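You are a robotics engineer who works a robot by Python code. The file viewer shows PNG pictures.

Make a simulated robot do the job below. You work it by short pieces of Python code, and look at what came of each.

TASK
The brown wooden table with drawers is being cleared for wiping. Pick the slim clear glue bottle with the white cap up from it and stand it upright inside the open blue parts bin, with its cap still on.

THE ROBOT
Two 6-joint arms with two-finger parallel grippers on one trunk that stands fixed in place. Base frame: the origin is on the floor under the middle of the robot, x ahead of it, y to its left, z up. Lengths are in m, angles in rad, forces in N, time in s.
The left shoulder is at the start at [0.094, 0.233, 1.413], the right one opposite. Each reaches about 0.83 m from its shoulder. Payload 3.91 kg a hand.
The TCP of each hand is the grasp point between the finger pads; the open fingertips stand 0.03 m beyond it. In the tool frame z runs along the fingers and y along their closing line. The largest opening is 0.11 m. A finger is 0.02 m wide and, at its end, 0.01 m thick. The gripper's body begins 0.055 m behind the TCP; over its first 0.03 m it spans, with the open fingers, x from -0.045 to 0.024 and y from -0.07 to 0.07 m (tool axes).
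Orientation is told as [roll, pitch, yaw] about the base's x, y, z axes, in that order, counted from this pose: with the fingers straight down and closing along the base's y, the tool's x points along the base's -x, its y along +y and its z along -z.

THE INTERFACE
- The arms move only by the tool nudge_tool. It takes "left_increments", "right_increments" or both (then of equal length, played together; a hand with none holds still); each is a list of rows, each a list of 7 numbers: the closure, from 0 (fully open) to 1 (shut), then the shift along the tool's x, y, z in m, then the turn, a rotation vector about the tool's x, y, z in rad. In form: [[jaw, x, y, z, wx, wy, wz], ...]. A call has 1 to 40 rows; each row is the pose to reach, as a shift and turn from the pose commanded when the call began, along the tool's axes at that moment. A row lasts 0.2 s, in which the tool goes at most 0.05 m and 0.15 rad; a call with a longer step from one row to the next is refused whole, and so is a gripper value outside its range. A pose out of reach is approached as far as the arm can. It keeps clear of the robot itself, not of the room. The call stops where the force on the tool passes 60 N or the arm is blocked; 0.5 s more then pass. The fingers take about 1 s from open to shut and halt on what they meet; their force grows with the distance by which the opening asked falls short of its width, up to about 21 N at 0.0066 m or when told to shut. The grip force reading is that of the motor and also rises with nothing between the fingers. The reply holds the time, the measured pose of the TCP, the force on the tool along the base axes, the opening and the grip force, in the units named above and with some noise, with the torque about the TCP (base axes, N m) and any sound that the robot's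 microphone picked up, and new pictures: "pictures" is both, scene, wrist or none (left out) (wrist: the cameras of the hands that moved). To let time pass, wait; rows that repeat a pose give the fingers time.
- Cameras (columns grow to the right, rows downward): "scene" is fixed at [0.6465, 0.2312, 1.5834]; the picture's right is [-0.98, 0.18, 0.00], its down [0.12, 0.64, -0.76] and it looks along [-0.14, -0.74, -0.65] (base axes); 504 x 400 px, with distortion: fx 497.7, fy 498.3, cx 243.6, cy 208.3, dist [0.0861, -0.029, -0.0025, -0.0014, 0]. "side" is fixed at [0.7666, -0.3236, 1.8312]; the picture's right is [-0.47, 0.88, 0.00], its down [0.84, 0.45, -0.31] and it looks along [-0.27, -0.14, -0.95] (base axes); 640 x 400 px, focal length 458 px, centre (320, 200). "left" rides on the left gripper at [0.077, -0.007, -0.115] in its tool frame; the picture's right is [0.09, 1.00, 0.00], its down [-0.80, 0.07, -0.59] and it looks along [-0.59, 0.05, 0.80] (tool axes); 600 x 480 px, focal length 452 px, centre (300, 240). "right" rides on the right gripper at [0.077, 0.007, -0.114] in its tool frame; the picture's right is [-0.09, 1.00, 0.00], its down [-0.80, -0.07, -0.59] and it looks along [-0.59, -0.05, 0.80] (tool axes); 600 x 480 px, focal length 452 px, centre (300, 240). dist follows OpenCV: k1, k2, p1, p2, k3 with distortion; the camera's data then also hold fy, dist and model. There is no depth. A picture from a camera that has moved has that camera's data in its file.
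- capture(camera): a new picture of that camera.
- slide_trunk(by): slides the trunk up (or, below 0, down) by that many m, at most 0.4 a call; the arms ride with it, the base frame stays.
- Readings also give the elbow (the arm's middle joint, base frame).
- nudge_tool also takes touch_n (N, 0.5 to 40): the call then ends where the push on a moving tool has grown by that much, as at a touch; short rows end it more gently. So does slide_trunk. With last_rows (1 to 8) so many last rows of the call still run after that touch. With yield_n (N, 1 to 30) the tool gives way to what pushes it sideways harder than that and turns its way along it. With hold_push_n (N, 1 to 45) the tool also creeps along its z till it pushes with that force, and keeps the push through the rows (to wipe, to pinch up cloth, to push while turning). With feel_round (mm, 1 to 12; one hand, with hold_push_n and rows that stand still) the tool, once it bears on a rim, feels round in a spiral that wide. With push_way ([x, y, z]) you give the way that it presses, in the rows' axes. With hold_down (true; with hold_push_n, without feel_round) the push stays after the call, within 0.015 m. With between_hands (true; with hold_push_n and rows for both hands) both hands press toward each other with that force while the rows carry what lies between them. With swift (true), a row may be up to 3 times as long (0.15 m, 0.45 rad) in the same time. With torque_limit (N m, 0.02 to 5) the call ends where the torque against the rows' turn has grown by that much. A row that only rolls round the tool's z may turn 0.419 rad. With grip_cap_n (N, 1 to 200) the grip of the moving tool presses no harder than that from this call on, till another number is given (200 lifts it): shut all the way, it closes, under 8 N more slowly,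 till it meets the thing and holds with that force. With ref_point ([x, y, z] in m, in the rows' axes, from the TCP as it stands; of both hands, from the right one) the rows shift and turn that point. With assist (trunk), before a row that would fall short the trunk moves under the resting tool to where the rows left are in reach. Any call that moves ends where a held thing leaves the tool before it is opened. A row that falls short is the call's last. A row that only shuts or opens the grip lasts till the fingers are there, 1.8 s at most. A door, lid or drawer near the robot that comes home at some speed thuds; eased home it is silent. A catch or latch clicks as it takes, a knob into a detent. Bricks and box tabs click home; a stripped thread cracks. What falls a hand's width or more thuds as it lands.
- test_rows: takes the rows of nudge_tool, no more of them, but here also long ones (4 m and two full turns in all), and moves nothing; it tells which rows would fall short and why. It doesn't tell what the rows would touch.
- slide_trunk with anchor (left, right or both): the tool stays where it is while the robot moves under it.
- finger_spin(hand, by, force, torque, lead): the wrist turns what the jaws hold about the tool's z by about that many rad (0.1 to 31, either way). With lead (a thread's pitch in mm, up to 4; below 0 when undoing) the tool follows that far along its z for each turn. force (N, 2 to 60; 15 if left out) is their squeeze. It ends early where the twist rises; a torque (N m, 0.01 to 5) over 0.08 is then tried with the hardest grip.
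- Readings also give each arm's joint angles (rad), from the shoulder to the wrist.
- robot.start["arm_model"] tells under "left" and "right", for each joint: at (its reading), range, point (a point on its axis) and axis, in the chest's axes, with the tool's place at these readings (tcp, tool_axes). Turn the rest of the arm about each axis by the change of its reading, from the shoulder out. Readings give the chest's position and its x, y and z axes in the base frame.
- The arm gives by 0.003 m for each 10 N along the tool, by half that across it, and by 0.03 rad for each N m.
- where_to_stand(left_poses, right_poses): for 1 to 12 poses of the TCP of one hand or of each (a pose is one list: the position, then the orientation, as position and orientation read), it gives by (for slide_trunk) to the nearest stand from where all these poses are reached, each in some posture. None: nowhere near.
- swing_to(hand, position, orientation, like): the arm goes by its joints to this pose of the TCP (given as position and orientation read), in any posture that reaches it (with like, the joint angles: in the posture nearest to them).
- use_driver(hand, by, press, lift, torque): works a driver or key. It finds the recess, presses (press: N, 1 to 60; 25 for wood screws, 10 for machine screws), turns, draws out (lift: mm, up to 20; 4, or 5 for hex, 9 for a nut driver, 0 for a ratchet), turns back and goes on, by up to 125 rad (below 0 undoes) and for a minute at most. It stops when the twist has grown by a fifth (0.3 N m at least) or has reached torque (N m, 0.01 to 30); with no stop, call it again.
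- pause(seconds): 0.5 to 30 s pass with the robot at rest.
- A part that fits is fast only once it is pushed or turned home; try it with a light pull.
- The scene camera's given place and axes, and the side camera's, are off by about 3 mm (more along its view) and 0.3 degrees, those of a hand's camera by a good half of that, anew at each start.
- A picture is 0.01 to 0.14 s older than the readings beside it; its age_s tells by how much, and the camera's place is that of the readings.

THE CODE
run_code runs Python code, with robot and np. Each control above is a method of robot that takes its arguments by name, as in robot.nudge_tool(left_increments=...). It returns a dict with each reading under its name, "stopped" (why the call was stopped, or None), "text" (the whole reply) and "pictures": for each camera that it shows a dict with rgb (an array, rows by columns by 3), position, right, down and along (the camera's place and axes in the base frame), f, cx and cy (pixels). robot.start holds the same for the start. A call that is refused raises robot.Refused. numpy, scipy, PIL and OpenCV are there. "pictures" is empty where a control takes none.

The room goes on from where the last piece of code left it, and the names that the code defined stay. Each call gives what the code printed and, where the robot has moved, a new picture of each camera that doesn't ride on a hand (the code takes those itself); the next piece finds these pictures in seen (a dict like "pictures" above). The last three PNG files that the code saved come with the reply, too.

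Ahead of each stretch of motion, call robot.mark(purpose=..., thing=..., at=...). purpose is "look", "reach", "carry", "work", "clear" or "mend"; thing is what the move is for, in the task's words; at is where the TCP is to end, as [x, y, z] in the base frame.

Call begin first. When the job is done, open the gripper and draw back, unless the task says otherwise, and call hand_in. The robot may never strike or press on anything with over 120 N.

Request:
begin()

```text
The code runs in /workdir/runs/start0.
time_s: 0.0
left_position: [0.5994, -0.0125, 1.1178]
left_orientation: [0.002, -0.001, -0.001]
left_force: [-0.7, 0.6, 1.1]
left_torque: [0.01, -0.01, -0.02]
left_grip_width: 0.1096
left_grip_force: 0.1
left_joint angles: [0.925, -0.3, 0.0, 1.108, -0.103, -1.993, 0.391]
left_elbow: [0.3447, 0.0927, 1.21]
right_position: [0.2755, -0.4217, 1.1332]
right_orientation: [0.003, 0.001, 0.001]
right_force: [0.4, -0.3, 0.1]
right_torque: [0.01, 0.01, 0.01]
right_grip_width: 0.1101
right_grip_force: 0.0
right_joint angles: [-0.534, 1.775, 0.0, 2.365, 1.33, -1.052, 0.777]
right_elbow: [0.0787, -0.5803, 1.4705]
trunk travel left (down, up): [-0.901, 0.039]
chest position: [0.0045, -0.0039, 1.4058]
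chest axes: [[1.0, 0.0, -0.0034], [0.0, 1.0, 0.0026], [0.0034, -0.0026, 1.0]]
at 0 s; pictures: scene, side
```

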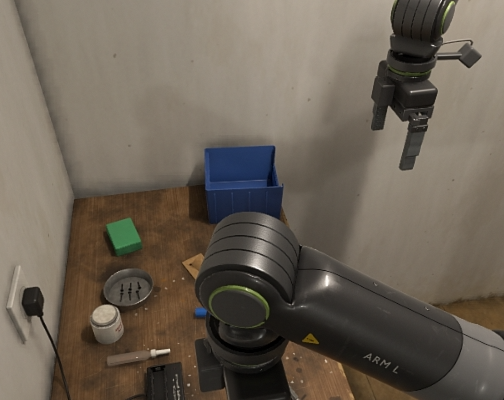

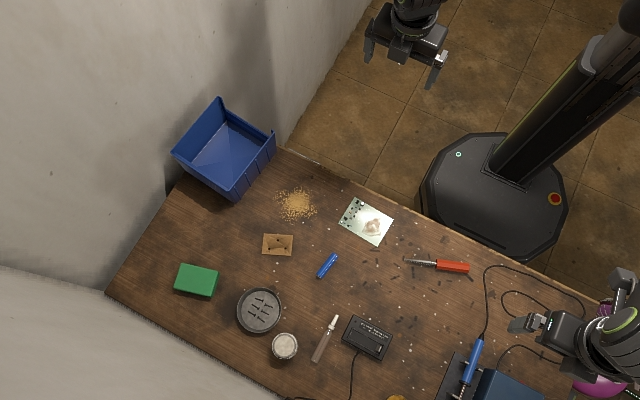

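```python
from PIL import Image
import json
print(robot.start.keys())
print(robot.start['arm_model'])
P=robot.start['pictures']
for k,v in P.items():
    print(k,{a:b for a,b in v.items() if a!='rgb'})
def crop(p,box,s,name):
    im=Image.fromarray(np.asarray(p['rgb']).astype(np.uint8)).crop(box)
    im=im.resize((im.width*s,im.height*s),Image.BICUBIC); im.save(name)
crop(P['side'],(270,290,400,390),8,'a.png')
crop(P['scene'],(80,300,210,400),8,'b.png')
r=robot.capture(camera='left'); L0=r['pictures']['left']
crop(L0,(0,0,600,480),2,'c.png')
```

```text
dict_keys(['stopped', 'text', 'time_s', 'left_position', 'left_orientation', 'left_force', 'left_torque', 'left_grip_width', 'left_grip_force', 'left_joint angles', 'left_elbow', 'right_position', 'right_orientation', 'right_force', 'right_torque', 'right_grip_width', 'right_grip_force', 'right_joint angles', 'right_elbow', 'trunk travel left (down, up)', 'chest position', 'chest axes', 'pictures', 'arm_model'])
{'left': {'at': [0.92485, -0.29985, 0.0, 1.10776, -0.10263, -1.99282, 0.39078], 'range': [[-1.15192, 2.96706], [-0.40143, 2.56563], [0.0, 0.0], [0.03491, 2.51327], [-2.86234, 2.86234], [-2.00713, 2.00713], [-3.00197, 3.00197]], 'point': [[0.0752, 0.1686, 0.0], [0.089, 0.2369, 0.0066], [0.1607, 0.1969, -0.0589], [0.34, 0.0996, -0.196], [0.4249, 0.0625, -0.1755], [0.5908, -0.0055, -0.0934], [0.5912, -0.0058, -0.1484]], 'axis': [[0.0008, -0.9695, -0.2449], [0.5993, -0.1956, 0.7763], [0.0, 0.0, 0.0], [-0.4177, -0.9036, 0.0947], [-0.8412, 0.3452, -0.4162], [-0.3803, -0.9249, 0.0015], [-0.0061, 0.0042, 1.0]], 'slides': [False, False, False, False, False, False, False], 'tcp': [0.592, -0.0063, -0.2834], 'tool_axes': [[-1.0, -0.0008, -0.0061], [-0.0008, 1.0, -0.0042], [0.0061, -0.0042, -1.0]]}, 'right': {'at': [-0.53407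, 1.77413, 0.0, 2.36457, 1.32959, -1.05278, 0.7765], 'range': [[-1.15192, 2.96706], [-0.40143, 2.56563], [0.0, 0.0], [0.03491, 2.51327], [-2.86234, 2.86234], [-2.00713, 2.00713], [-3.00197, 3.00197]], 'point': [[0.0752, -0.1614, 0.0009], [0.0663, -0.2308, 0.0033], [0.0638, -0.3334, 0.0255], [0.075, -0.5754, 0.0673], [0.1447, -0.5345, 0.0174], [0.2674, -0.4147, -0.0799], [0.2677, -0.4149, -0.1349]], 'axis': [[-0.0009, -0.9683, 0.2499], [-0.8624, 0.1272, 0.4899], [0.0, 0.0, 0.0], [0.5056, 0.1698, 0.8459], [0.6221, 0.6076, -0.4938], [0.7013, -0.7129, 0.0063], [0.0055, -0.0034, -1.0]], 'slides': [False, False, False, False, False, False, False], 'tcp': [0.2684, -0.4153, -0.2699], 'tool_axes': [[-1.0, -0.0007, -0.0055], [-0.0007, 1.0, -0.0034], [0.0055, -0.0034, -1.0]]}}
scene {'position': array([0.6465, 0.2312, 1.5834]), 'right': array([-0.9828,  0.1847,  0.    ]), 'down': array([ 0.1207,  0.6422, -0.757 ]), 'along': array([-0.1398, -0.744 , -0.6534]), 'f': 497.7, 'cx': 243.6, 'cy': 208.3, 'fy': 498.3, 'dist': array([ 0.0861, -0.029 , -0.0025, -0.0014,  0.    ]), 'model': 'radial', 'age_s': 0.042}
right {'position': array([ 0.2002, -0.415 ,  1.2462]), 'right': array([0.0868, 0.9962, 0.0031]), 'down': array([ 0.8023, -0.0717,  0.5927]), 'along': array([ 0.5906, -0.049 , -0.8054]), 'f': 451.8, 'cx': 300.0, 'cy': 240.0, 'age_s': 0.03}
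left {'position': array([ 0.5216, -0.0186,  1.2346]), 'right': array([-0.0876,  0.9962,  0.0012]), 'down': array([0.8016, 0.0697, 0.5938]), 'along': array([ 0.5914,  0.053 , -0.8046]), 'f': 451.8, 'cx': 300.0, 'cy': 240.0, 'age_s': 0.045}
side {'position': array([ 0.7666, -0.3236,  1.8312]), 'right': array([-0.4687,  0.8833,  0.    ]), 'down': array([ 0.841 ,  0.4463, -0.3058]), 'along': array([-0.2701, -0.1433, -0.9521]), 'f': 457.7, 'cx': 320.0, 'cy': 200.0, 'age_s': 0.049}
at 0 s; pictures: a.png, b.png, c.png
```

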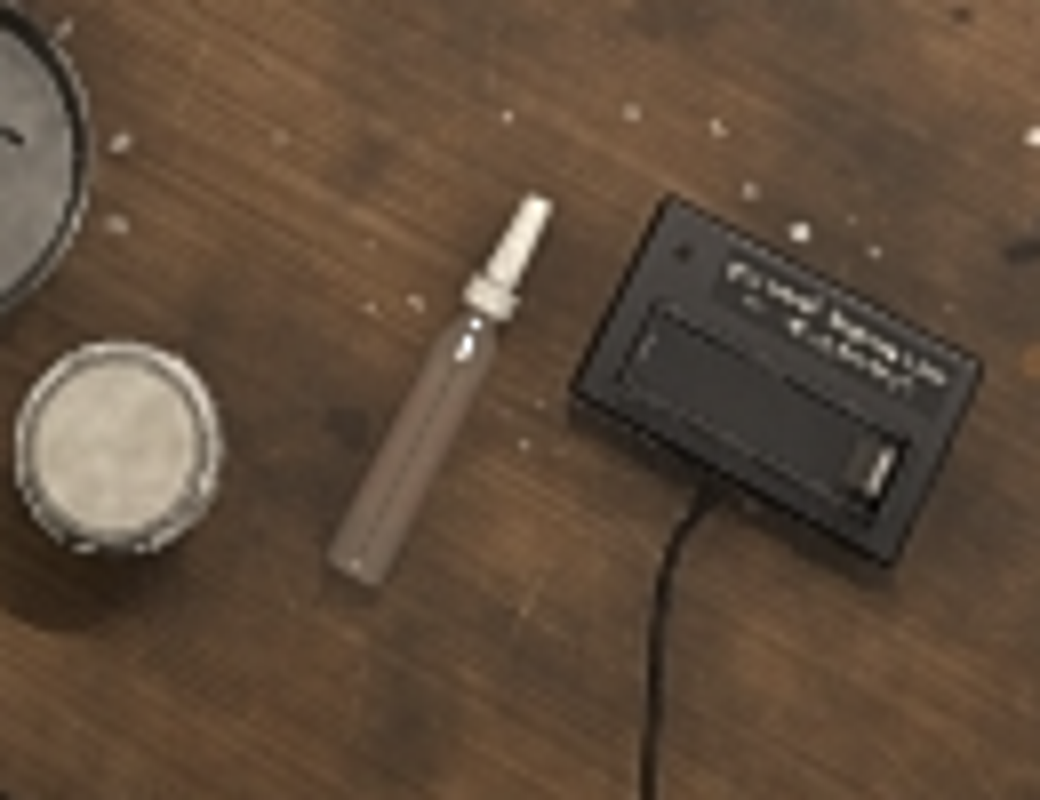

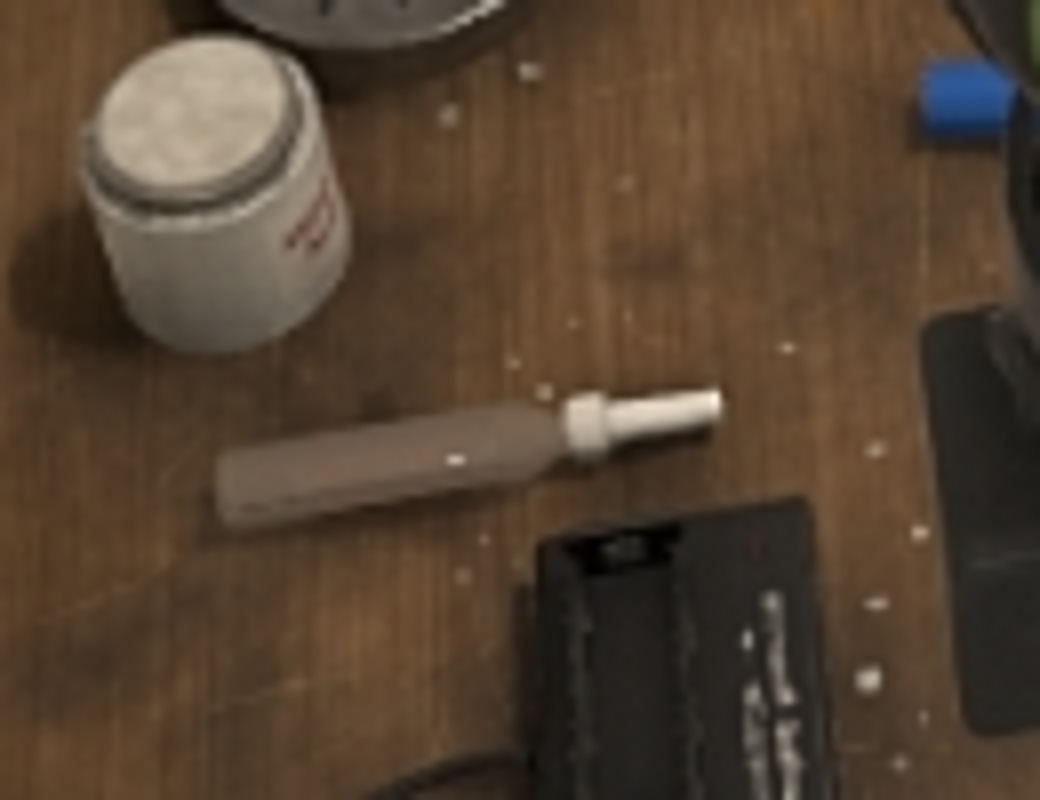

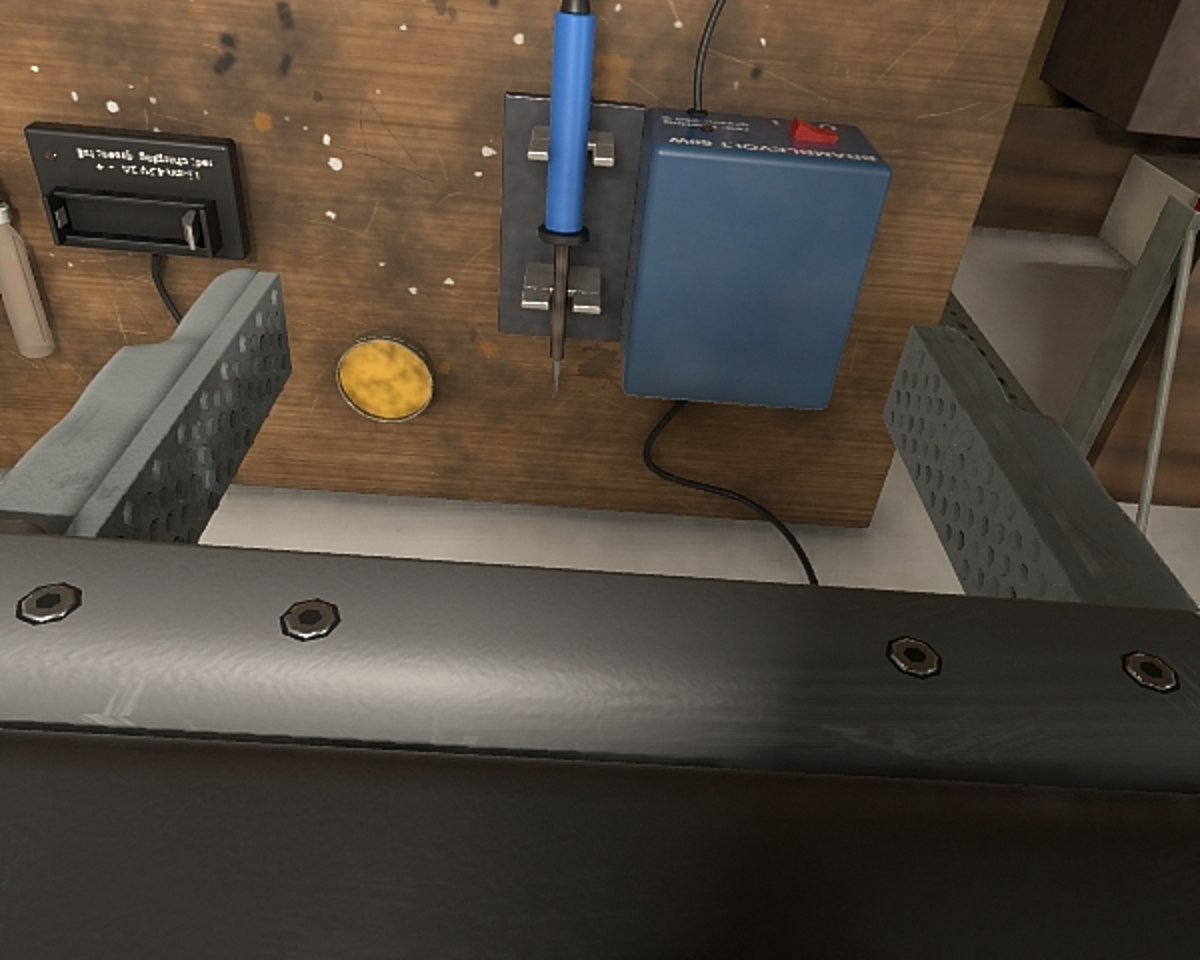

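```python
import cv2
def ray(p,u,v):
    fx=p['f']; fy=p.get('fy',fx)
    if 'dist' in p:
        K=np.array([[fx,0,p['cx']],[0,fy,p['cy']],[0,0,1]])
        x,y=cv2.undistortPoints(np.array([[[u,v]]],float),K,np.array(p['dist'],float))[0,0]
    else: x,y=(u-p['cx'])/fx,(v-p['cy'])/fy
    d=np.array(p['along'])+x*np.array(p['right'])+y*np.array(p['down'])
    return np.array(p['position']),d/np.linalg.norm(d)
def tri(*obs):
    A=np.zeros((3,3));b=np.zeros(3);rs=[]
    for p,u,v in obs:
        o,d=ray(p,u,v);M=np.eye(3)-np.outer(d,d);A+=M;b+=M@o;rs.append((o,M))
    x=np.linalg.solve(A,b)
    return x,[float(np.linalg.norm(M@(x-o))) for o,M in rs]
def onz(p,u,v,z):
    o,d=ray(p,u,v);return o+d*(z-o[2])/d[2]
def proj(p,X):
    X=np.asarray(X,float)-np.array(p['position'])
    x=X@np.array(p['right'])/(X@np.array(p['along']));y=X@np.array(p['down'])/(X@np.array(p['along']))
    if 'dist' in p:
        k1,k2,p1,p2,k3=p['dist'];r2=x*x+y*y;k=1+k1*r2+k2*r2*r2
        x,y=x*k+2*p1*x*y+p2*(r2+2*x*x),y*k+p1*(r2+2*y*y)+2*p2*x*y
    return np.array([p['cx']+p['f']*x,p['cy']+p.get('fy',p['f'])*y])
np.set_printoptions(precision=4,suppress=True)
S,C=P['side'],P['scene']
print('tip',tri((S,337.25,314.75),(C,170.25,350.5)))
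print('collar',tri((S,270+491/8,290+297/8),(C,80+588/8,300+425/8)))
print('base',tri((S,314.4,361.9),(C,107.5,361.6)), tri((S,314.4,361.9),(C,107.5,361.6),(L0,19,176)))
print('jar top',tri((S,270+118/8,290+447/8),(C,80+193/8,300+112/8)))
print('speck',tri((S,270+799/8,290+231/8),(C,80+868/8,300+679/8),(L0,56,52.7)))
print('speck',tri((S,270+120/8,290+142/8),(C,80+528/8,300+71/8)))
print('charger corner',tri((S,270+670/8,290+198/8),(C,80+808/8,300+498/8),(L0,13,64)))
print('charger corner',tri((S,270+572/8,290+397/8),(C,80+540/8,300+543/8)))
crop(P['side'],(160,85,290,210),8,'a.png')
crop(P['scene'],(190,135,300,235),8,'b.png')
crop(P['right'],(0,0,600,480),2,'c.png')
```

```text
tip (array([ 0.6847, -0.3221,  0.7671]), [0.0024199587152732276, 0.0024199587152731266])
collar (array([ 0.7152, -0.3213,  0.7689]), [0.002136169552310153, 0.0021361695523102863])
base (array([ 0.7979, -0.3203,  0.7686]), [0.001960024942235716, 0.0019600249422358595]) (array([ 0.7982, -0.3196,  0.7704]), [0.0015553349728941635, 0.002548705986424388, 0.0011081497668609505])
jar top (array([ 0.7976, -0.3908,  0.8173]), [0.001962374397517672, 0.001962374397517881])
speck (array([ 0.6585, -0.2515,  0.7593]), [0.0014339322296914115, 0.0028786386382147733, 0.0016956418087196359])
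speck (array([ 0.7264, -0.4348,  0.7589]), [0.0022558531183447575, 0.002255853118344955])
charger corner (array([ 0.6682, -0.2885,  0.7752]), [0.002103350175418141, 0.003772549595697526, 0.00193242581839827])
charger corner (array([ 0.7276, -0.2895,  0.7739]), [0.0030992137052459575, 0.003099213705246236])
at 0 s; pictures: a.png, b.png, c.png
```

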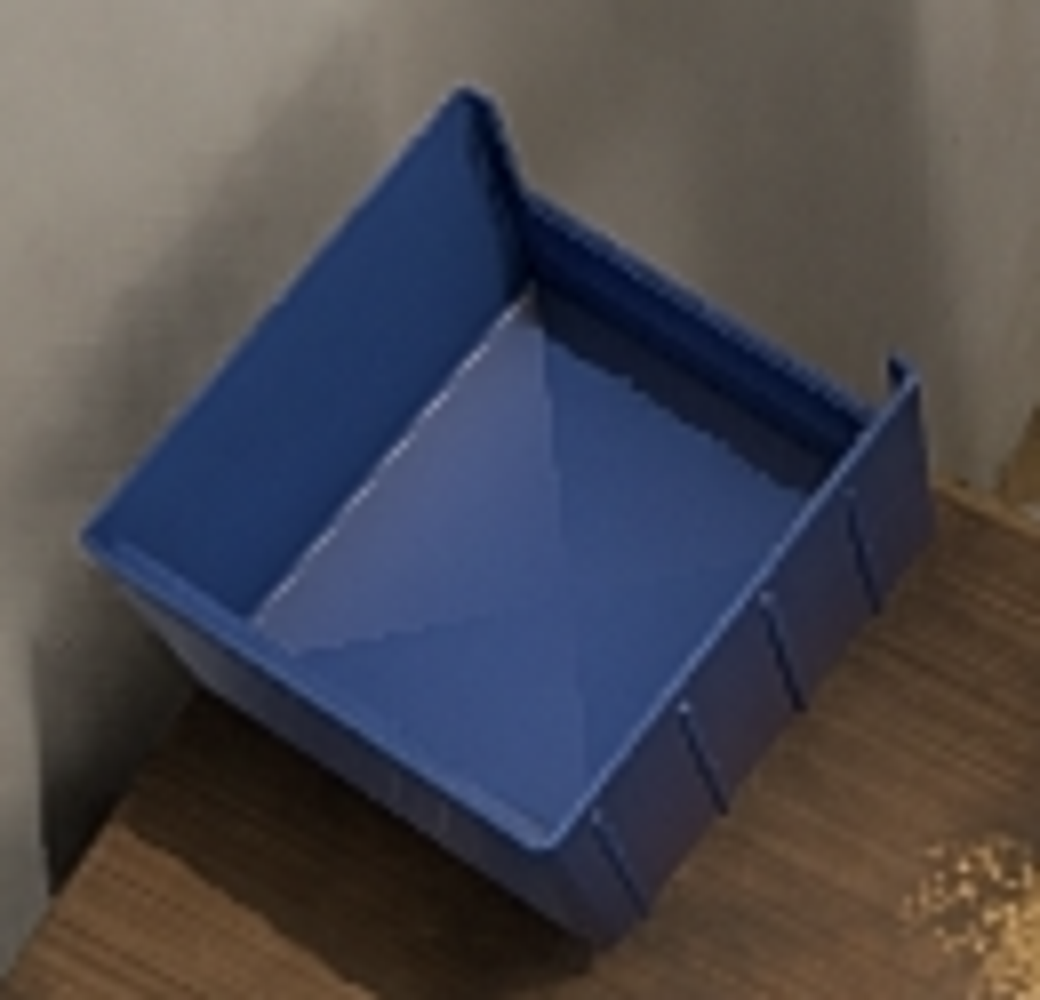

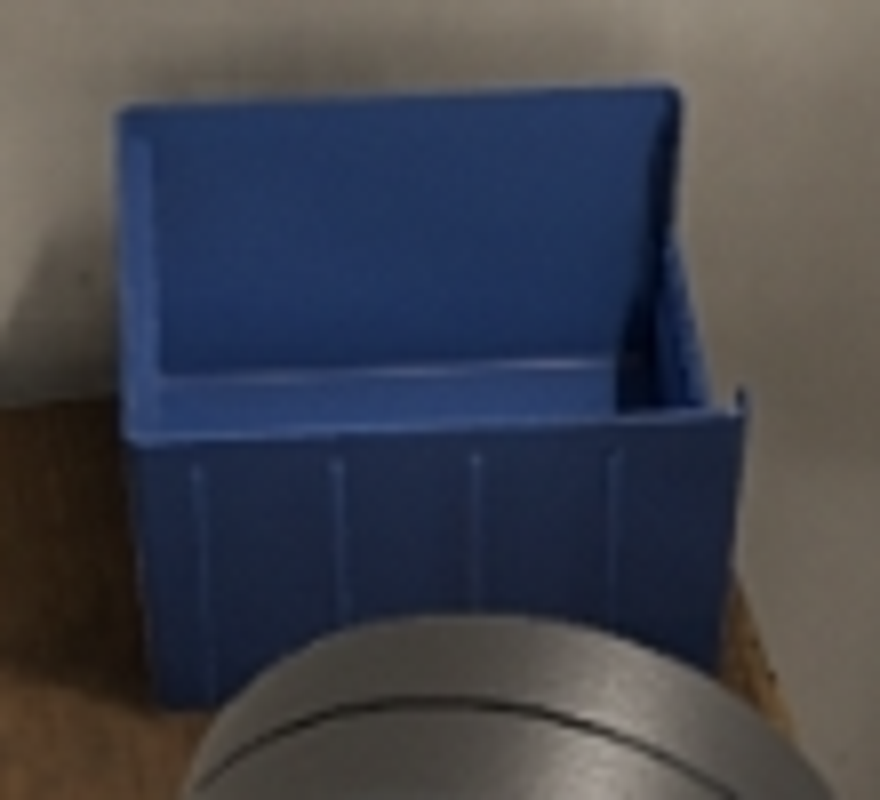

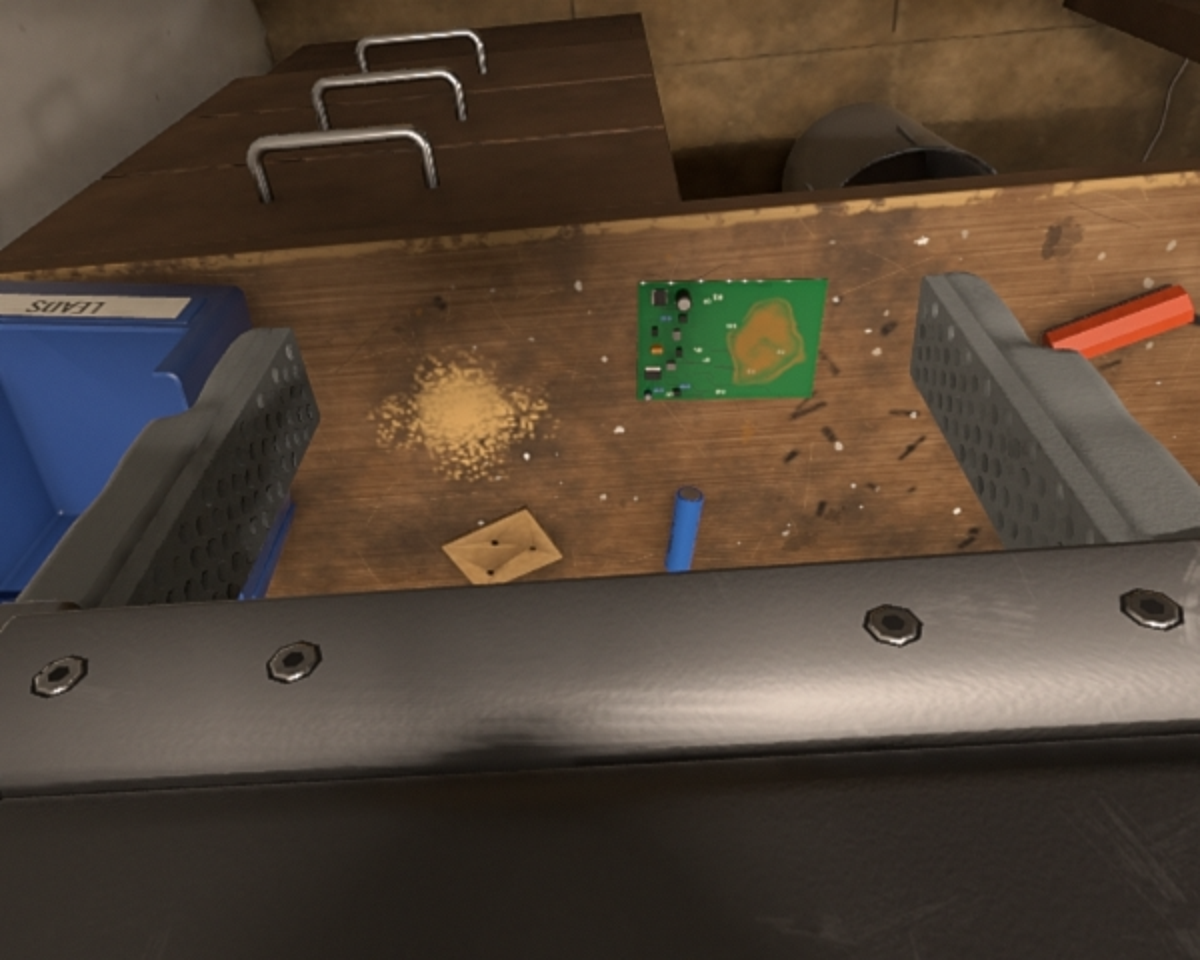

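```python
R0=P['right']
s=lambda u,v:(S,160+u/8,85+v/8)
c=lambda u,v:(C,190+u/8,135+v/8)
print('back far top',tri(s(84,538),c(120,110)))
print('back near top',tri(s(545,848),c(130,440)))
print('front far top',tri(s(465,88),c(675,88)))
print('front near top',tri(s(918,378),c(746,412)), tri(s(918,378),c(746,412),(R0,88,188)))
print('front near lip tip',tri(s(895,355),c(741,388),(R0,77,187)))
print('front low far',tri(s(528,195),c(672,240)))
print('floor far front',tri(s(532,285),c(640,355)))
print('back near bottom',tri(s(600,950),c(160,712)))
for z in (0.76,):
    print('bottom front near',onz(*s(935,520),z),onz(R0,125,165,z))
    print('floor line',onz(*s(532,285),z+.003),onz(*s(250,625),z+.003),onz(*c(165,378),z+.003),onz(*c(610,360),z+.003))
    print('floor centre',onz(*s(565,590),z+.003))
    print('table corners',onz(S,104,292,z),onz(C,75,198,z),onz(S,283,146,z),onz(S,600,302,z),onz(S,185,172,z),onz(L0,435,263,z))
for z in (0.79,0.80,0.81,0.82,0.83):
    print(z,onz(*s(528,195),z),onz(*s(875,415),z),onz(R0,0,160,z),onz(R0,92,162,z),onz(*c(712,405),z))
print('speck',tri((R0,263.3,228),(S,311,213)))
crop(P['side'],(260,170,440,290),6,'a.png')
crop(P['side'],(0,0,640,400),2,'b.png')
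crop(P['scene'],(0,0,504,400),2,'c.png')
```

```text
back far top (array([ 0.5503, -0.8233,  0.8712]), [0.0026553061745714424, 0.0026553061745716224])
back near top (array([ 0.5685, -0.6586,  0.8702]), [0.0024581229524522053, 0.0024581229524522135])
front far top (array([ 0.3744, -0.8052,  0.8694]), [0.0030228698313095005, 0.00302286983130963])
front near top (array([ 0.3933, -0.6388,  0.8694]), [0.0036547470882076286, 0.003654747088207537]) (array([ 0.3952, -0.6349,  0.8727]), [0.004050057429017349, 0.004254732217067928, 0.002718472865079992])
front near lip tip (array([ 0.3931, -0.6444,  0.8737]), [0.0032070558658386975, 0.0032612040283044657, 0.002721489479421562])
front low far (array([ 0.3763, -0.7936,  0.8182]), [0.0033359370172807152, 0.003335937017280723])
floor far front (array([ 0.3844, -0.7984,  0.7686]), [0.0035816769868013756, 0.0035816769868013535])
back near bottom (array([ 0.5649, -0.6659,  0.7571]), [0.0034474730887708877, 0.0034474730887710642])
bottom front near [ 0.396  -0.6446  0.76  ] [ 0.4279 -0.6422  0.76  ]
floor line [ 0.3862 -0.8002  0.763 ] [ 0.5293 -0.8162  0.763 ] [ 0.5382 -0.8242  0.763 ] [ 0.3893 -0.8064  0.763 ]
floor centre [ 0.4727 -0.7349  0.763 ]
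table corners [ 0.8936 -0.8208  0.76  ] [ 0.888  -0.8254  0.76  ] [ 0.379  -0.6363  0.76  ] [0.3787 0.1977 0.76  ] [ 0.5562 -0.8184  0.76  ] [0.8932 0.1986 0.76  ]
0.79 [ 0.3691 -0.806   0.79  ] [ 0.3841 -0.6698  0.79  ] [ 0.3956 -0.7639  0.79  ] [ 0.407  -0.6635  0.79  ] [ 0.3707 -0.743   0.79  ]
0.8 [ 0.3729 -0.8014  0.8   ] [ 0.3878 -0.6665  0.8   ] [ 0.3914 -0.7562  0.8   ] [ 0.4025 -0.6581  0.8   ] [ 0.3742 -0.7307  0.8   ]
0.81 [ 0.3767 -0.7967  0.81  ] [ 0.3915 -0.6632  0.81  ] [ 0.3871 -0.7486  0.81  ] [ 0.3979 -0.6526  0.81  ] [ 0.3777 -0.7185  0.81  ]
0.82 [ 0.3806 -0.7921  0.82  ] [ 0.3952 -0.6598  0.82  ] [ 0.3828 -0.7409  0.82  ] [ 0.3934 -0.6472  0.82  ] [ 0.3811 -0.7062  0.82  ]
0.83 [ 0.3844 -0.7875  0.83  ] [ 0.3988 -0.6565  0.83  ] [ 0.3785 -0.7333  0.83  ] [ 0.3889 -0.6417  0.83  ] [ 0.3846 -0.6939  0.83  ]
speck (array([ 0.5104, -0.4846,  0.7928]), [0.0010457198800709402, 0.0010457198800708915])
at 0 s; pictures: a.png, b.png, c.png
```

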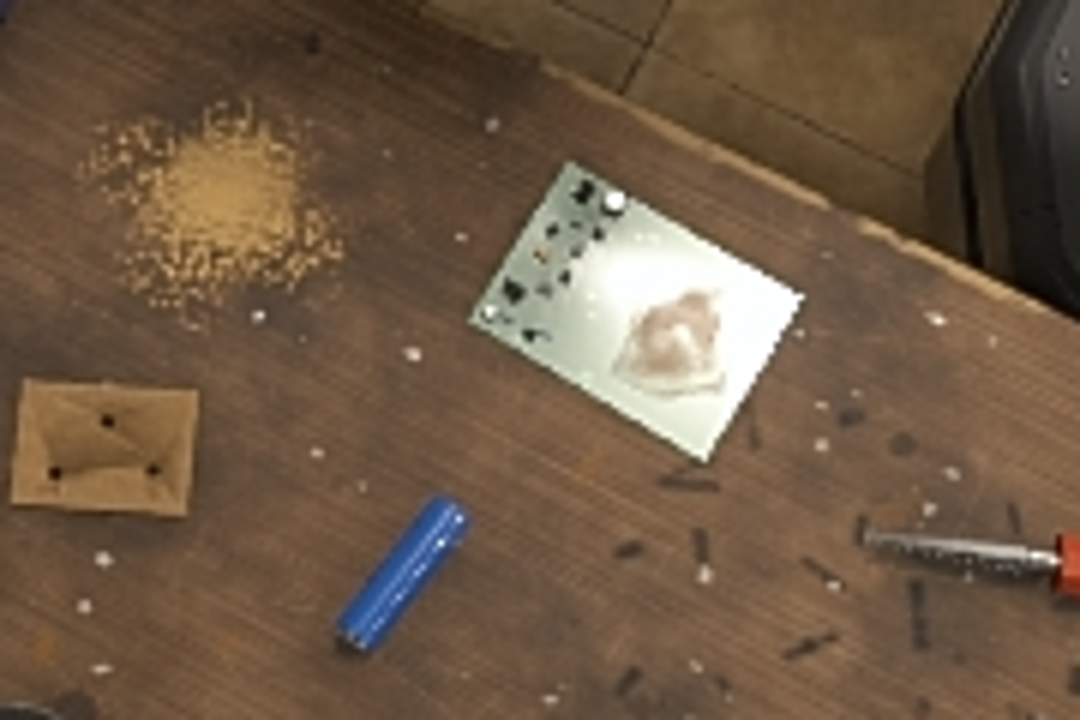

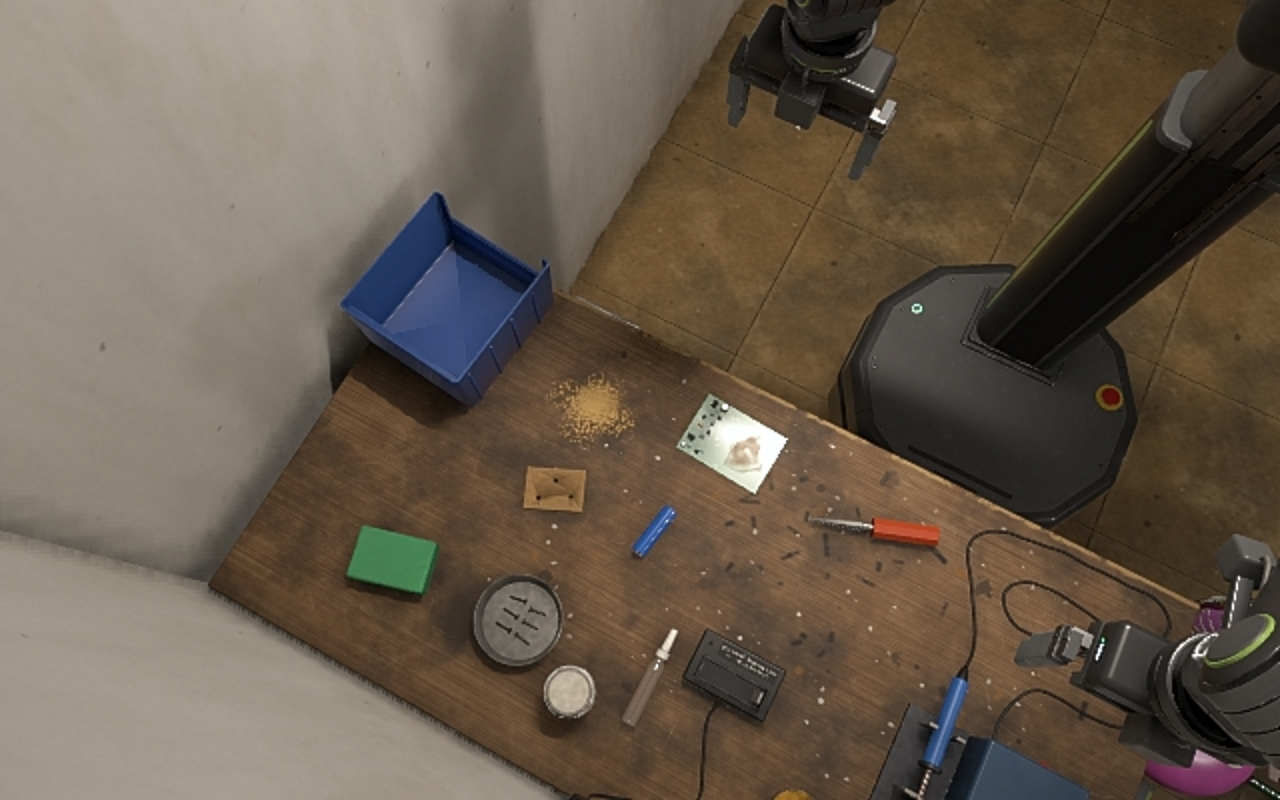

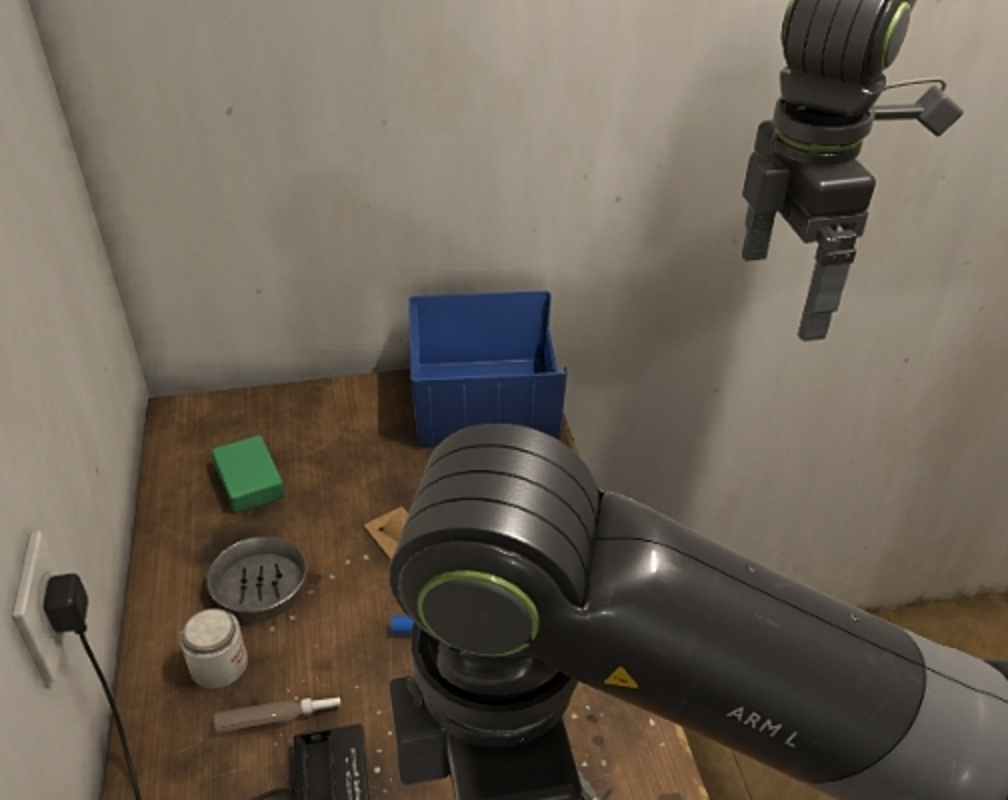

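```python
from scipy.spatial.transform import Rotation as Rot, Slerp
from scipy.optimize import least_squares
R_0=np.diag([-1.,1,-1])
def o2R(o): return Rot.from_euler('xyz',o).as_matrix()@R_0
def R2o(R): return Rot.from_matrix(R@R_0.T).as_euler('xyz')
Rz=lambda a:Rot.from_rotvec([0,0,a]).as_matrix()
Ry=lambda a:Rot.from_rotvec([0,a,0]).as_matrix()
AM=robot.start['arm_model']
def fk(q,chest,hand='right'):
    m=AM[hand];R=np.eye(3);t=np.zeros(3);pts=[]
    for i in range(7):
        a=np.array(m['axis'][i]);p=np.array(m['point'][i]);pts.append(R@p+t)
        if np.linalg.norm(a)<.5: continue
        Ri=Rot.from_rotvec(a/np.linalg.norm(a)*(q[i]-m['at'][i])).as_matrix()
        t=R@(p-Ri@p)+t;R=R@Ri
    CA=np.array(robot.start['chest axes']).T
    return chest+CA@(R@np.array(m['tcp'])+t),CA@R@np.array(m['tool_axes']).T,[chest+CA@p for p in pts]
def ik(p,R,chest,q0,hand='right'):
    idx=[0,1,3,4,5,6];rg=np.array(AM[hand]['range'])[idx]
    def full(x):
        q=np.zeros(7);q[idx]=x;return q
    def f(x):
        pp,RR,_=fk(full(x),chest,hand);return np.r_[pp-p,0.3*Rot.from_matrix(RR@R.T).as_rotvec()]
    r=least_squares(f,np.clip(np.array(q0)[idx],rg[:,0]+1e-4,rg[:,1]-1e-4),bounds=(rg[:,0],rg[:,1]))
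    return full(r.x),np.linalg.norm(r.fun)
ch0=np.array(robot.start['chest position']);q0=robot.start['right_joint angles']
th=np.radians(45)
Rg=Rz(0.015)@Ry(-th)@R_0; pg=np.array([0.750,-0.321,0.769])-0.03*Rg[:,2]
Rp=Rz(-0.107)@Ry(-(np.pi/2-th))@R_0@Rz(np.pi); pp=np.array([0.485,-0.734,0.812])-0.03*Rp[:,2]
print(Rg,Rp,pg,pp,R2o(Rg),R2o(Rp))
for dz in (-0.15,-0.18,-0.2,-0.23):
    ch=ch0+[0,0,dz]
    q,e=ik(pg,Rg,ch,[0.5,0.3,0,1,0,0,0]);print(dz,'grasp',q,round(e,4),fk(q,ch)[2][3])
    for s7 in (-2.5,2.5):
        q2,e=ik(pp,Rp,ch,np.r_[q[:6],s7]);print('   place',q2,round(e,4),fk(q2,ch)[2][3])
print(robot.where_to_stand(right_poses=[list(pg)+list(R2o(Rg)),list(pp)+list(R2o(Rp))])['text'])
print('iron handle end',tri((S,480,339),(L0,287,7)),tri((S,466,383),(L0,282,116)))
print('station corner',tri((S,484,369),(L0,328,75)))
```

```text
[[-0.707  -0.015   0.707 ]
 [-0.0106  0.9999  0.0106]
 [-0.7071  0.     -0.7071]] [[ 0.7031 -0.1068  0.7031]
 [-0.0755 -0.9943 -0.0755]
 [ 0.7071  0.     -0.7071]] [ 0.7288 -0.3213  0.7902] [ 0.4639 -0.7317  0.8332] [ 0.     -0.7854  0.015 ] [0.     0.7854 3.0346]
-0.15 grasp [ 0.636   0.2556  0.      0.7371  0.3456 -0.598  -0.1199] 0.0 [ 0.314  -0.3032  0.9984]
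   place [-0.1536  1.0302  0.      1.2975  0.8759 -0.4769 -3.002 ] 0.0896 [ 0.0587 -0.5354  1.0759]
   place [ 0.1307  0.9962  0.      0.7118  1.7724 -0.673   2.116 ] 0.0 [ 0.1353 -0.528   1.0705]
-0.18 grasp [ 0.611   0.2694  0.      0.8844  0.3158 -0.7166 -0.0694] 0.0 [ 0.3068 -0.3093  0.964 ]
   place [-0.1791  1.103   0.      1.3412  0.9546 -0.4902 -3.002 ] 0.082 [ 0.0552 -0.5477  1.0685]
   place [ 0.0703  1.0566  0.      0.8412  1.7352 -0.6704  2.2562] 0.0 [ 0.1178 -0.5396  1.0558]
-0.2 grasp [ 0.6034  0.2794  0.      0.9646  0.306  -0.7876 -0.045 ] 0.0 [ 0.3046 -0.3131  0.9433]
   place [-0.196   1.1532  0.      1.3661  1.0082 -0.4947 -3.002 ] 0.0771 [ 0.0537 -0.5551  1.0646]
   place [ 0.0371  1.0987  0.      0.9108  1.7229 -0.6711  2.3332] 0.0 [ 0.1089 -0.5469  1.0477]
-0.23 grasp [ 0.6018  0.2954  0.      1.0666  0.2999 -0.8859 -0.0155] 0.0 [ 0.304  -0.3185  0.9145]
   place [-0.2225  1.2315  0.      1.398   1.0908 -0.4948 -3.002 ] 0.0705 [ 0.0524 -0.5652  1.0603]
   place [-0.0064  1.165   0.      0.9976  1.7209 -0.673   2.4296] 0.0 [ 0.0982 -0.557   1.0377]
by: -0.4
iron handle end (array([ 0.5913, -0.0245,  0.798 ]), [0.001864648118903435, 0.001864648118903398]) (array([ 0.6872, -0.0213,  0.8069]), [0.00016718346480703894, 0.00016718346480696102])
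station corner (array([0.6453, 0.0138, 0.7896]), [0.007468361651960888, 0.007468361651960752])
at 0 s; pictures: scene, side
```

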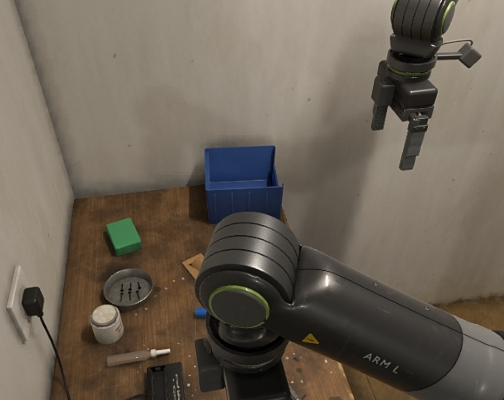

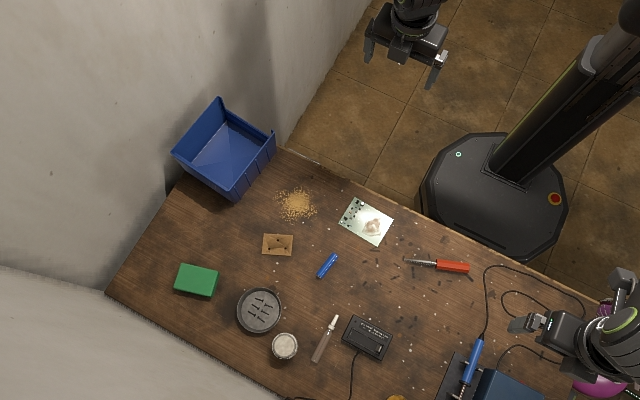

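```python
def rows_from(p0,Rc,poses):
    return [[float(j)]+list(map(float,Rc.T@(p-p0)))+list(map(float,Rot.from_matrix(Rc.T@R).as_rotvec())) for p,R,j in poses]
def ease(n):
    t=np.arange(1,n+1)/n; return t*t*(3-2*t)
def bez(pts,t):
    pts=[np.array(p,float) for p in pts]
    while len(pts)>1: pts=[a*(1-t)+b*t for a,b in zip(pts,pts[1:])]
    return pts[0]
def sl(Ra,Rb,t): return Rot.from_rotvec(t*Rot.from_matrix(Rb@Ra.T).as_rotvec()).as_matrix()@Ra
def steps(p0,Rc,poses):
    a=[(p0,Rc,0)]+list(poses)
    return max(np.linalg.norm(x[0]-y[0]) for x,y in zip(a,a[1:])),max(Rot.from_matrix(x[1]@y[1].T).magnitude() for x,y in zip(a,a[1:]))
ch=ch0+[0,0,-0.16]
p0=np.array(robot.start['right_position'])+[0,0,-0.16];Rc=o2R(robot.start['right_orientation'])
pre=pg+[-0.03,0,0.055]
def approach(p0,Rc): return [(bez([p0,[0.56,-0.34,0.98],pre],t),sl(Rc,Rg,t),0.64*t) for t in ease(16)]
poses=approach(p0,Rc);print(steps(p0,Rc,poses))
q=q0
for p,R,j in poses:
    q,e=ik(p,R,ch,q);pts=fk(q,ch)[2];print(p,q,round(e,4),pts[3],pts[5])
```

```text
(np.float64(0.04395000677190396), 0.07335041276260039)
[ 0.2819 -0.4199  0.9733] [-0.4206  1.6254  0.      2.3427  1.3267 -1.2234  0.7191] 0.0 [ 0.0631 -0.585   1.2644] [ 0.2804 -0.4205  1.1633]
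[ 0.2997 -0.4148  0.9735] [-0.2785  1.4476  0.      2.3274  1.2849 -1.4244  0.6876] 0.0 [ 0.059  -0.5827  1.2031] [ 0.2935 -0.4154  1.1634]
[ 0.3268 -0.4072  0.9732] [-0.1334  1.2651  0.      2.2965  1.2158 -1.6124  0.6517] 0.0 [ 0.0726 -0.5693  1.1398] [ 0.3132 -0.4078  1.1628]
[ 0.3608 -0.3977  0.9719] [-0.0023  1.0902  0.      2.2485  1.1149 -1.761   0.5994] 0.0 [ 0.0991 -0.5457  1.0841] [ 0.3378 -0.3984  1.1605]
[ 0.3996 -0.3872  0.9687] [ 0.1076  0.9302  0.      2.1834  0.9843 -1.8538  0.5238] 0.0 [ 0.1307 -0.515   1.0405] [ 0.3654 -0.388   1.1556]
[ 0.4409 -0.3763  0.9633] [ 0.1954  0.7897  0.      2.1031  0.8375 -1.8832  0.4306] 0.0 [ 0.161  -0.4815  1.0091] [ 0.3944 -0.3772  1.1475]
[ 0.4828 -0.3657  0.9553] [ 0.2636  0.6707  0.      2.0101  0.6942 -1.8516  0.3349] 0.0 [ 0.1868 -0.4488  0.9881] [ 0.4233 -0.3667  1.1358]
[ 0.5236 -0.3558  0.9446] [ 0.316   0.5728  0.      1.9075  0.5707 -1.7703  0.2503] 0.0 [ 0.2073 -0.4193  0.9746] [ 0.451  -0.3569  1.1202]
[ 0.5618 -0.3469  0.9314] [ 0.3568  0.4942  0.      1.7981  0.4736 -1.6542  0.1826] 0.0 [ 0.2231 -0.3941  0.9664] [ 0.4765 -0.3482  1.1012]
[ 0.5964 -0.3394  0.9163] [ 0.3897  0.4323  0.      1.6846  0.4021 -1.5177  0.1309] 0.0 [ 0.2356 -0.3734  0.9617] [ 0.4993 -0.3409  1.0797]
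[ 0.6266 -0.3334  0.9001] [ 0.4176  0.3845  0.      1.5701  0.3522 -1.3735  0.0917] 0.0 [ 0.2457 -0.3569  0.9597] [ 0.5189 -0.335   1.0566]
[ 0.6519 -0.3287  0.8839] [ 0.4424  0.3485  0.      1.4586  0.3197 -1.2323  0.0612] 0.0 [ 0.2543 -0.3441  0.9594] [ 0.535  -0.3304  1.0337]
[ 0.6719 -0.3253  0.8689] [ 0.4648  0.3224  0.      1.3556  0.3006 -1.1045  0.037 ] 0.0 [ 0.2619 -0.3344  0.9603] [ 0.5477 -0.3272  1.0127]
[ 0.6866 -0.323   0.8565] [ 0.4841  0.3046  0.      1.269   0.2913 -1.0003  0.0179] 0.0 [ 0.2682 -0.3276  0.9619] [ 0.5569 -0.325   0.9954]
[ 0.6957 -0.3217  0.8482] [ 0.4978  0.2941  0.      1.2091  0.2882 -0.9303  0.0048] 0.0 [ 0.2726 -0.3235  0.9633] [ 0.5625 -0.3238  0.9838]
[ 0.6988 -0.3213  0.8452] [ 0.503   0.2905  0.      1.187   0.2878 -0.905  -0.0001] 0.0 [ 0.2742 -0.322   0.964 ] [ 0.5645 -0.3234  0.9796]
at 0 s; pictures: none, as the robot has not moved
```

```python
robot.mark(purpose='reach',thing='glue bottle',at=[float(x) for x in pg])
r=robot.slide_trunk(by=-0.16);print(r['text'])
p0=np.array(r['right_position']);Rc=o2R(r['right_orientation'])
rows=rows_from(p0,Rc,approach(p0,Rc))
t=robot.test_rows(right_increments=rows);print(t['text'])
```

```text
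time_s: 2.5
left_position: [0.6002, -0.0112, 0.9582]
left_orientation: [0.002, 0.001, 0.001]
left_force: [0.2, -0.1, 0.0]
left_torque: [-0.02, 0.01, 0.03]
left_grip_width: 0.1096
left_grip_force: 0.0
left_joint angles: [0.929, -0.298, 0.0, 1.103, -0.101, -1.993, 0.393]
left_elbow: [0.3416, 0.0979, 1.0487]
right_position: [0.2756, -0.4213, 0.9732]
right_orientation: [0.005, 0.001, 0.002]
right_force: [-1.1, 0.7, -1.0]
right_torque: [0.03, 0.01, -0.03]
right_grip_width: 0.1101
right_grip_force: 0.0
right_joint angles: [-0.534, 1.78, 0.0, 2.363, 1.335, -1.049, 0.775]
right_elbow: [0.0814, -0.5808, 1.3111]
trunk travel left (down, up): [-0.741, 0.199]
chest position: [0.0041, -0.002, 1.2449]
chest axes: [[1.0, 0.0001, -0.0033], [0.0, 1.0, 0.0025], [0.0033, -0.0025, 1.0]]
every row is in reach
at 3 s; pictures: scene, side
```

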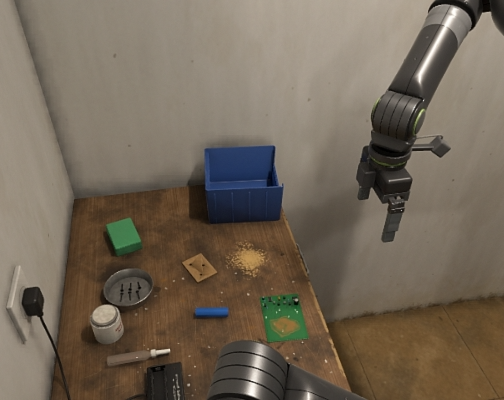

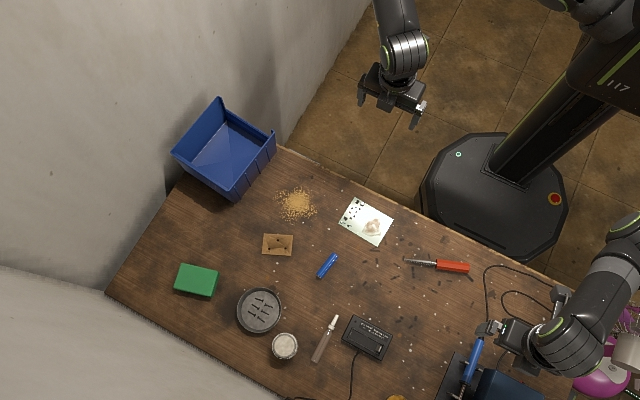

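```python
S1,C1=seen['side'],seen['scene']
R1=robot.capture(camera='right')['pictures']['right']
r=robot.nudge_tool(right_increments=rows,pictures='wrist')
def show(r):
    print('\n'.join(l for l in r['text'].split('\n') if not l.startswith(('left_','chest axes'))), '\nleft',r['left_position'],r['stopped'])
show(r);R2=r['pictures']['right']
crop(R1,(0,0,600,480),2,'a.png');crop(R2,(0,0,600,480),2,'b.png')
```

```text
time_s: 6.7
right_position: [0.6984, -0.3216, 0.8464]
right_orientation: [-0.006, -0.782, 0.022]
right_force: [-0.3, 1.0, -0.4]
right_torque: [0.05, 0.02, 0.02]
right_grip_width: 0.04
right_grip_force: 0.0
right_joint angles: [0.489, 0.291, 0.0, 1.225, 0.278, -0.927, 0.007]
right_elbow: [0.2695, -0.3253, 0.9633]
right joints allow a turn about the tool's z of: [2.967, -2.967]
trunk travel left (down, up): [-0.741, 0.199]
chest position: [0.0056, -0.0027, 1.2467] 
left [0.5993, -0.0139, 0.958] None
at 7 s; pictures: scene, side, a.png, b.png
```

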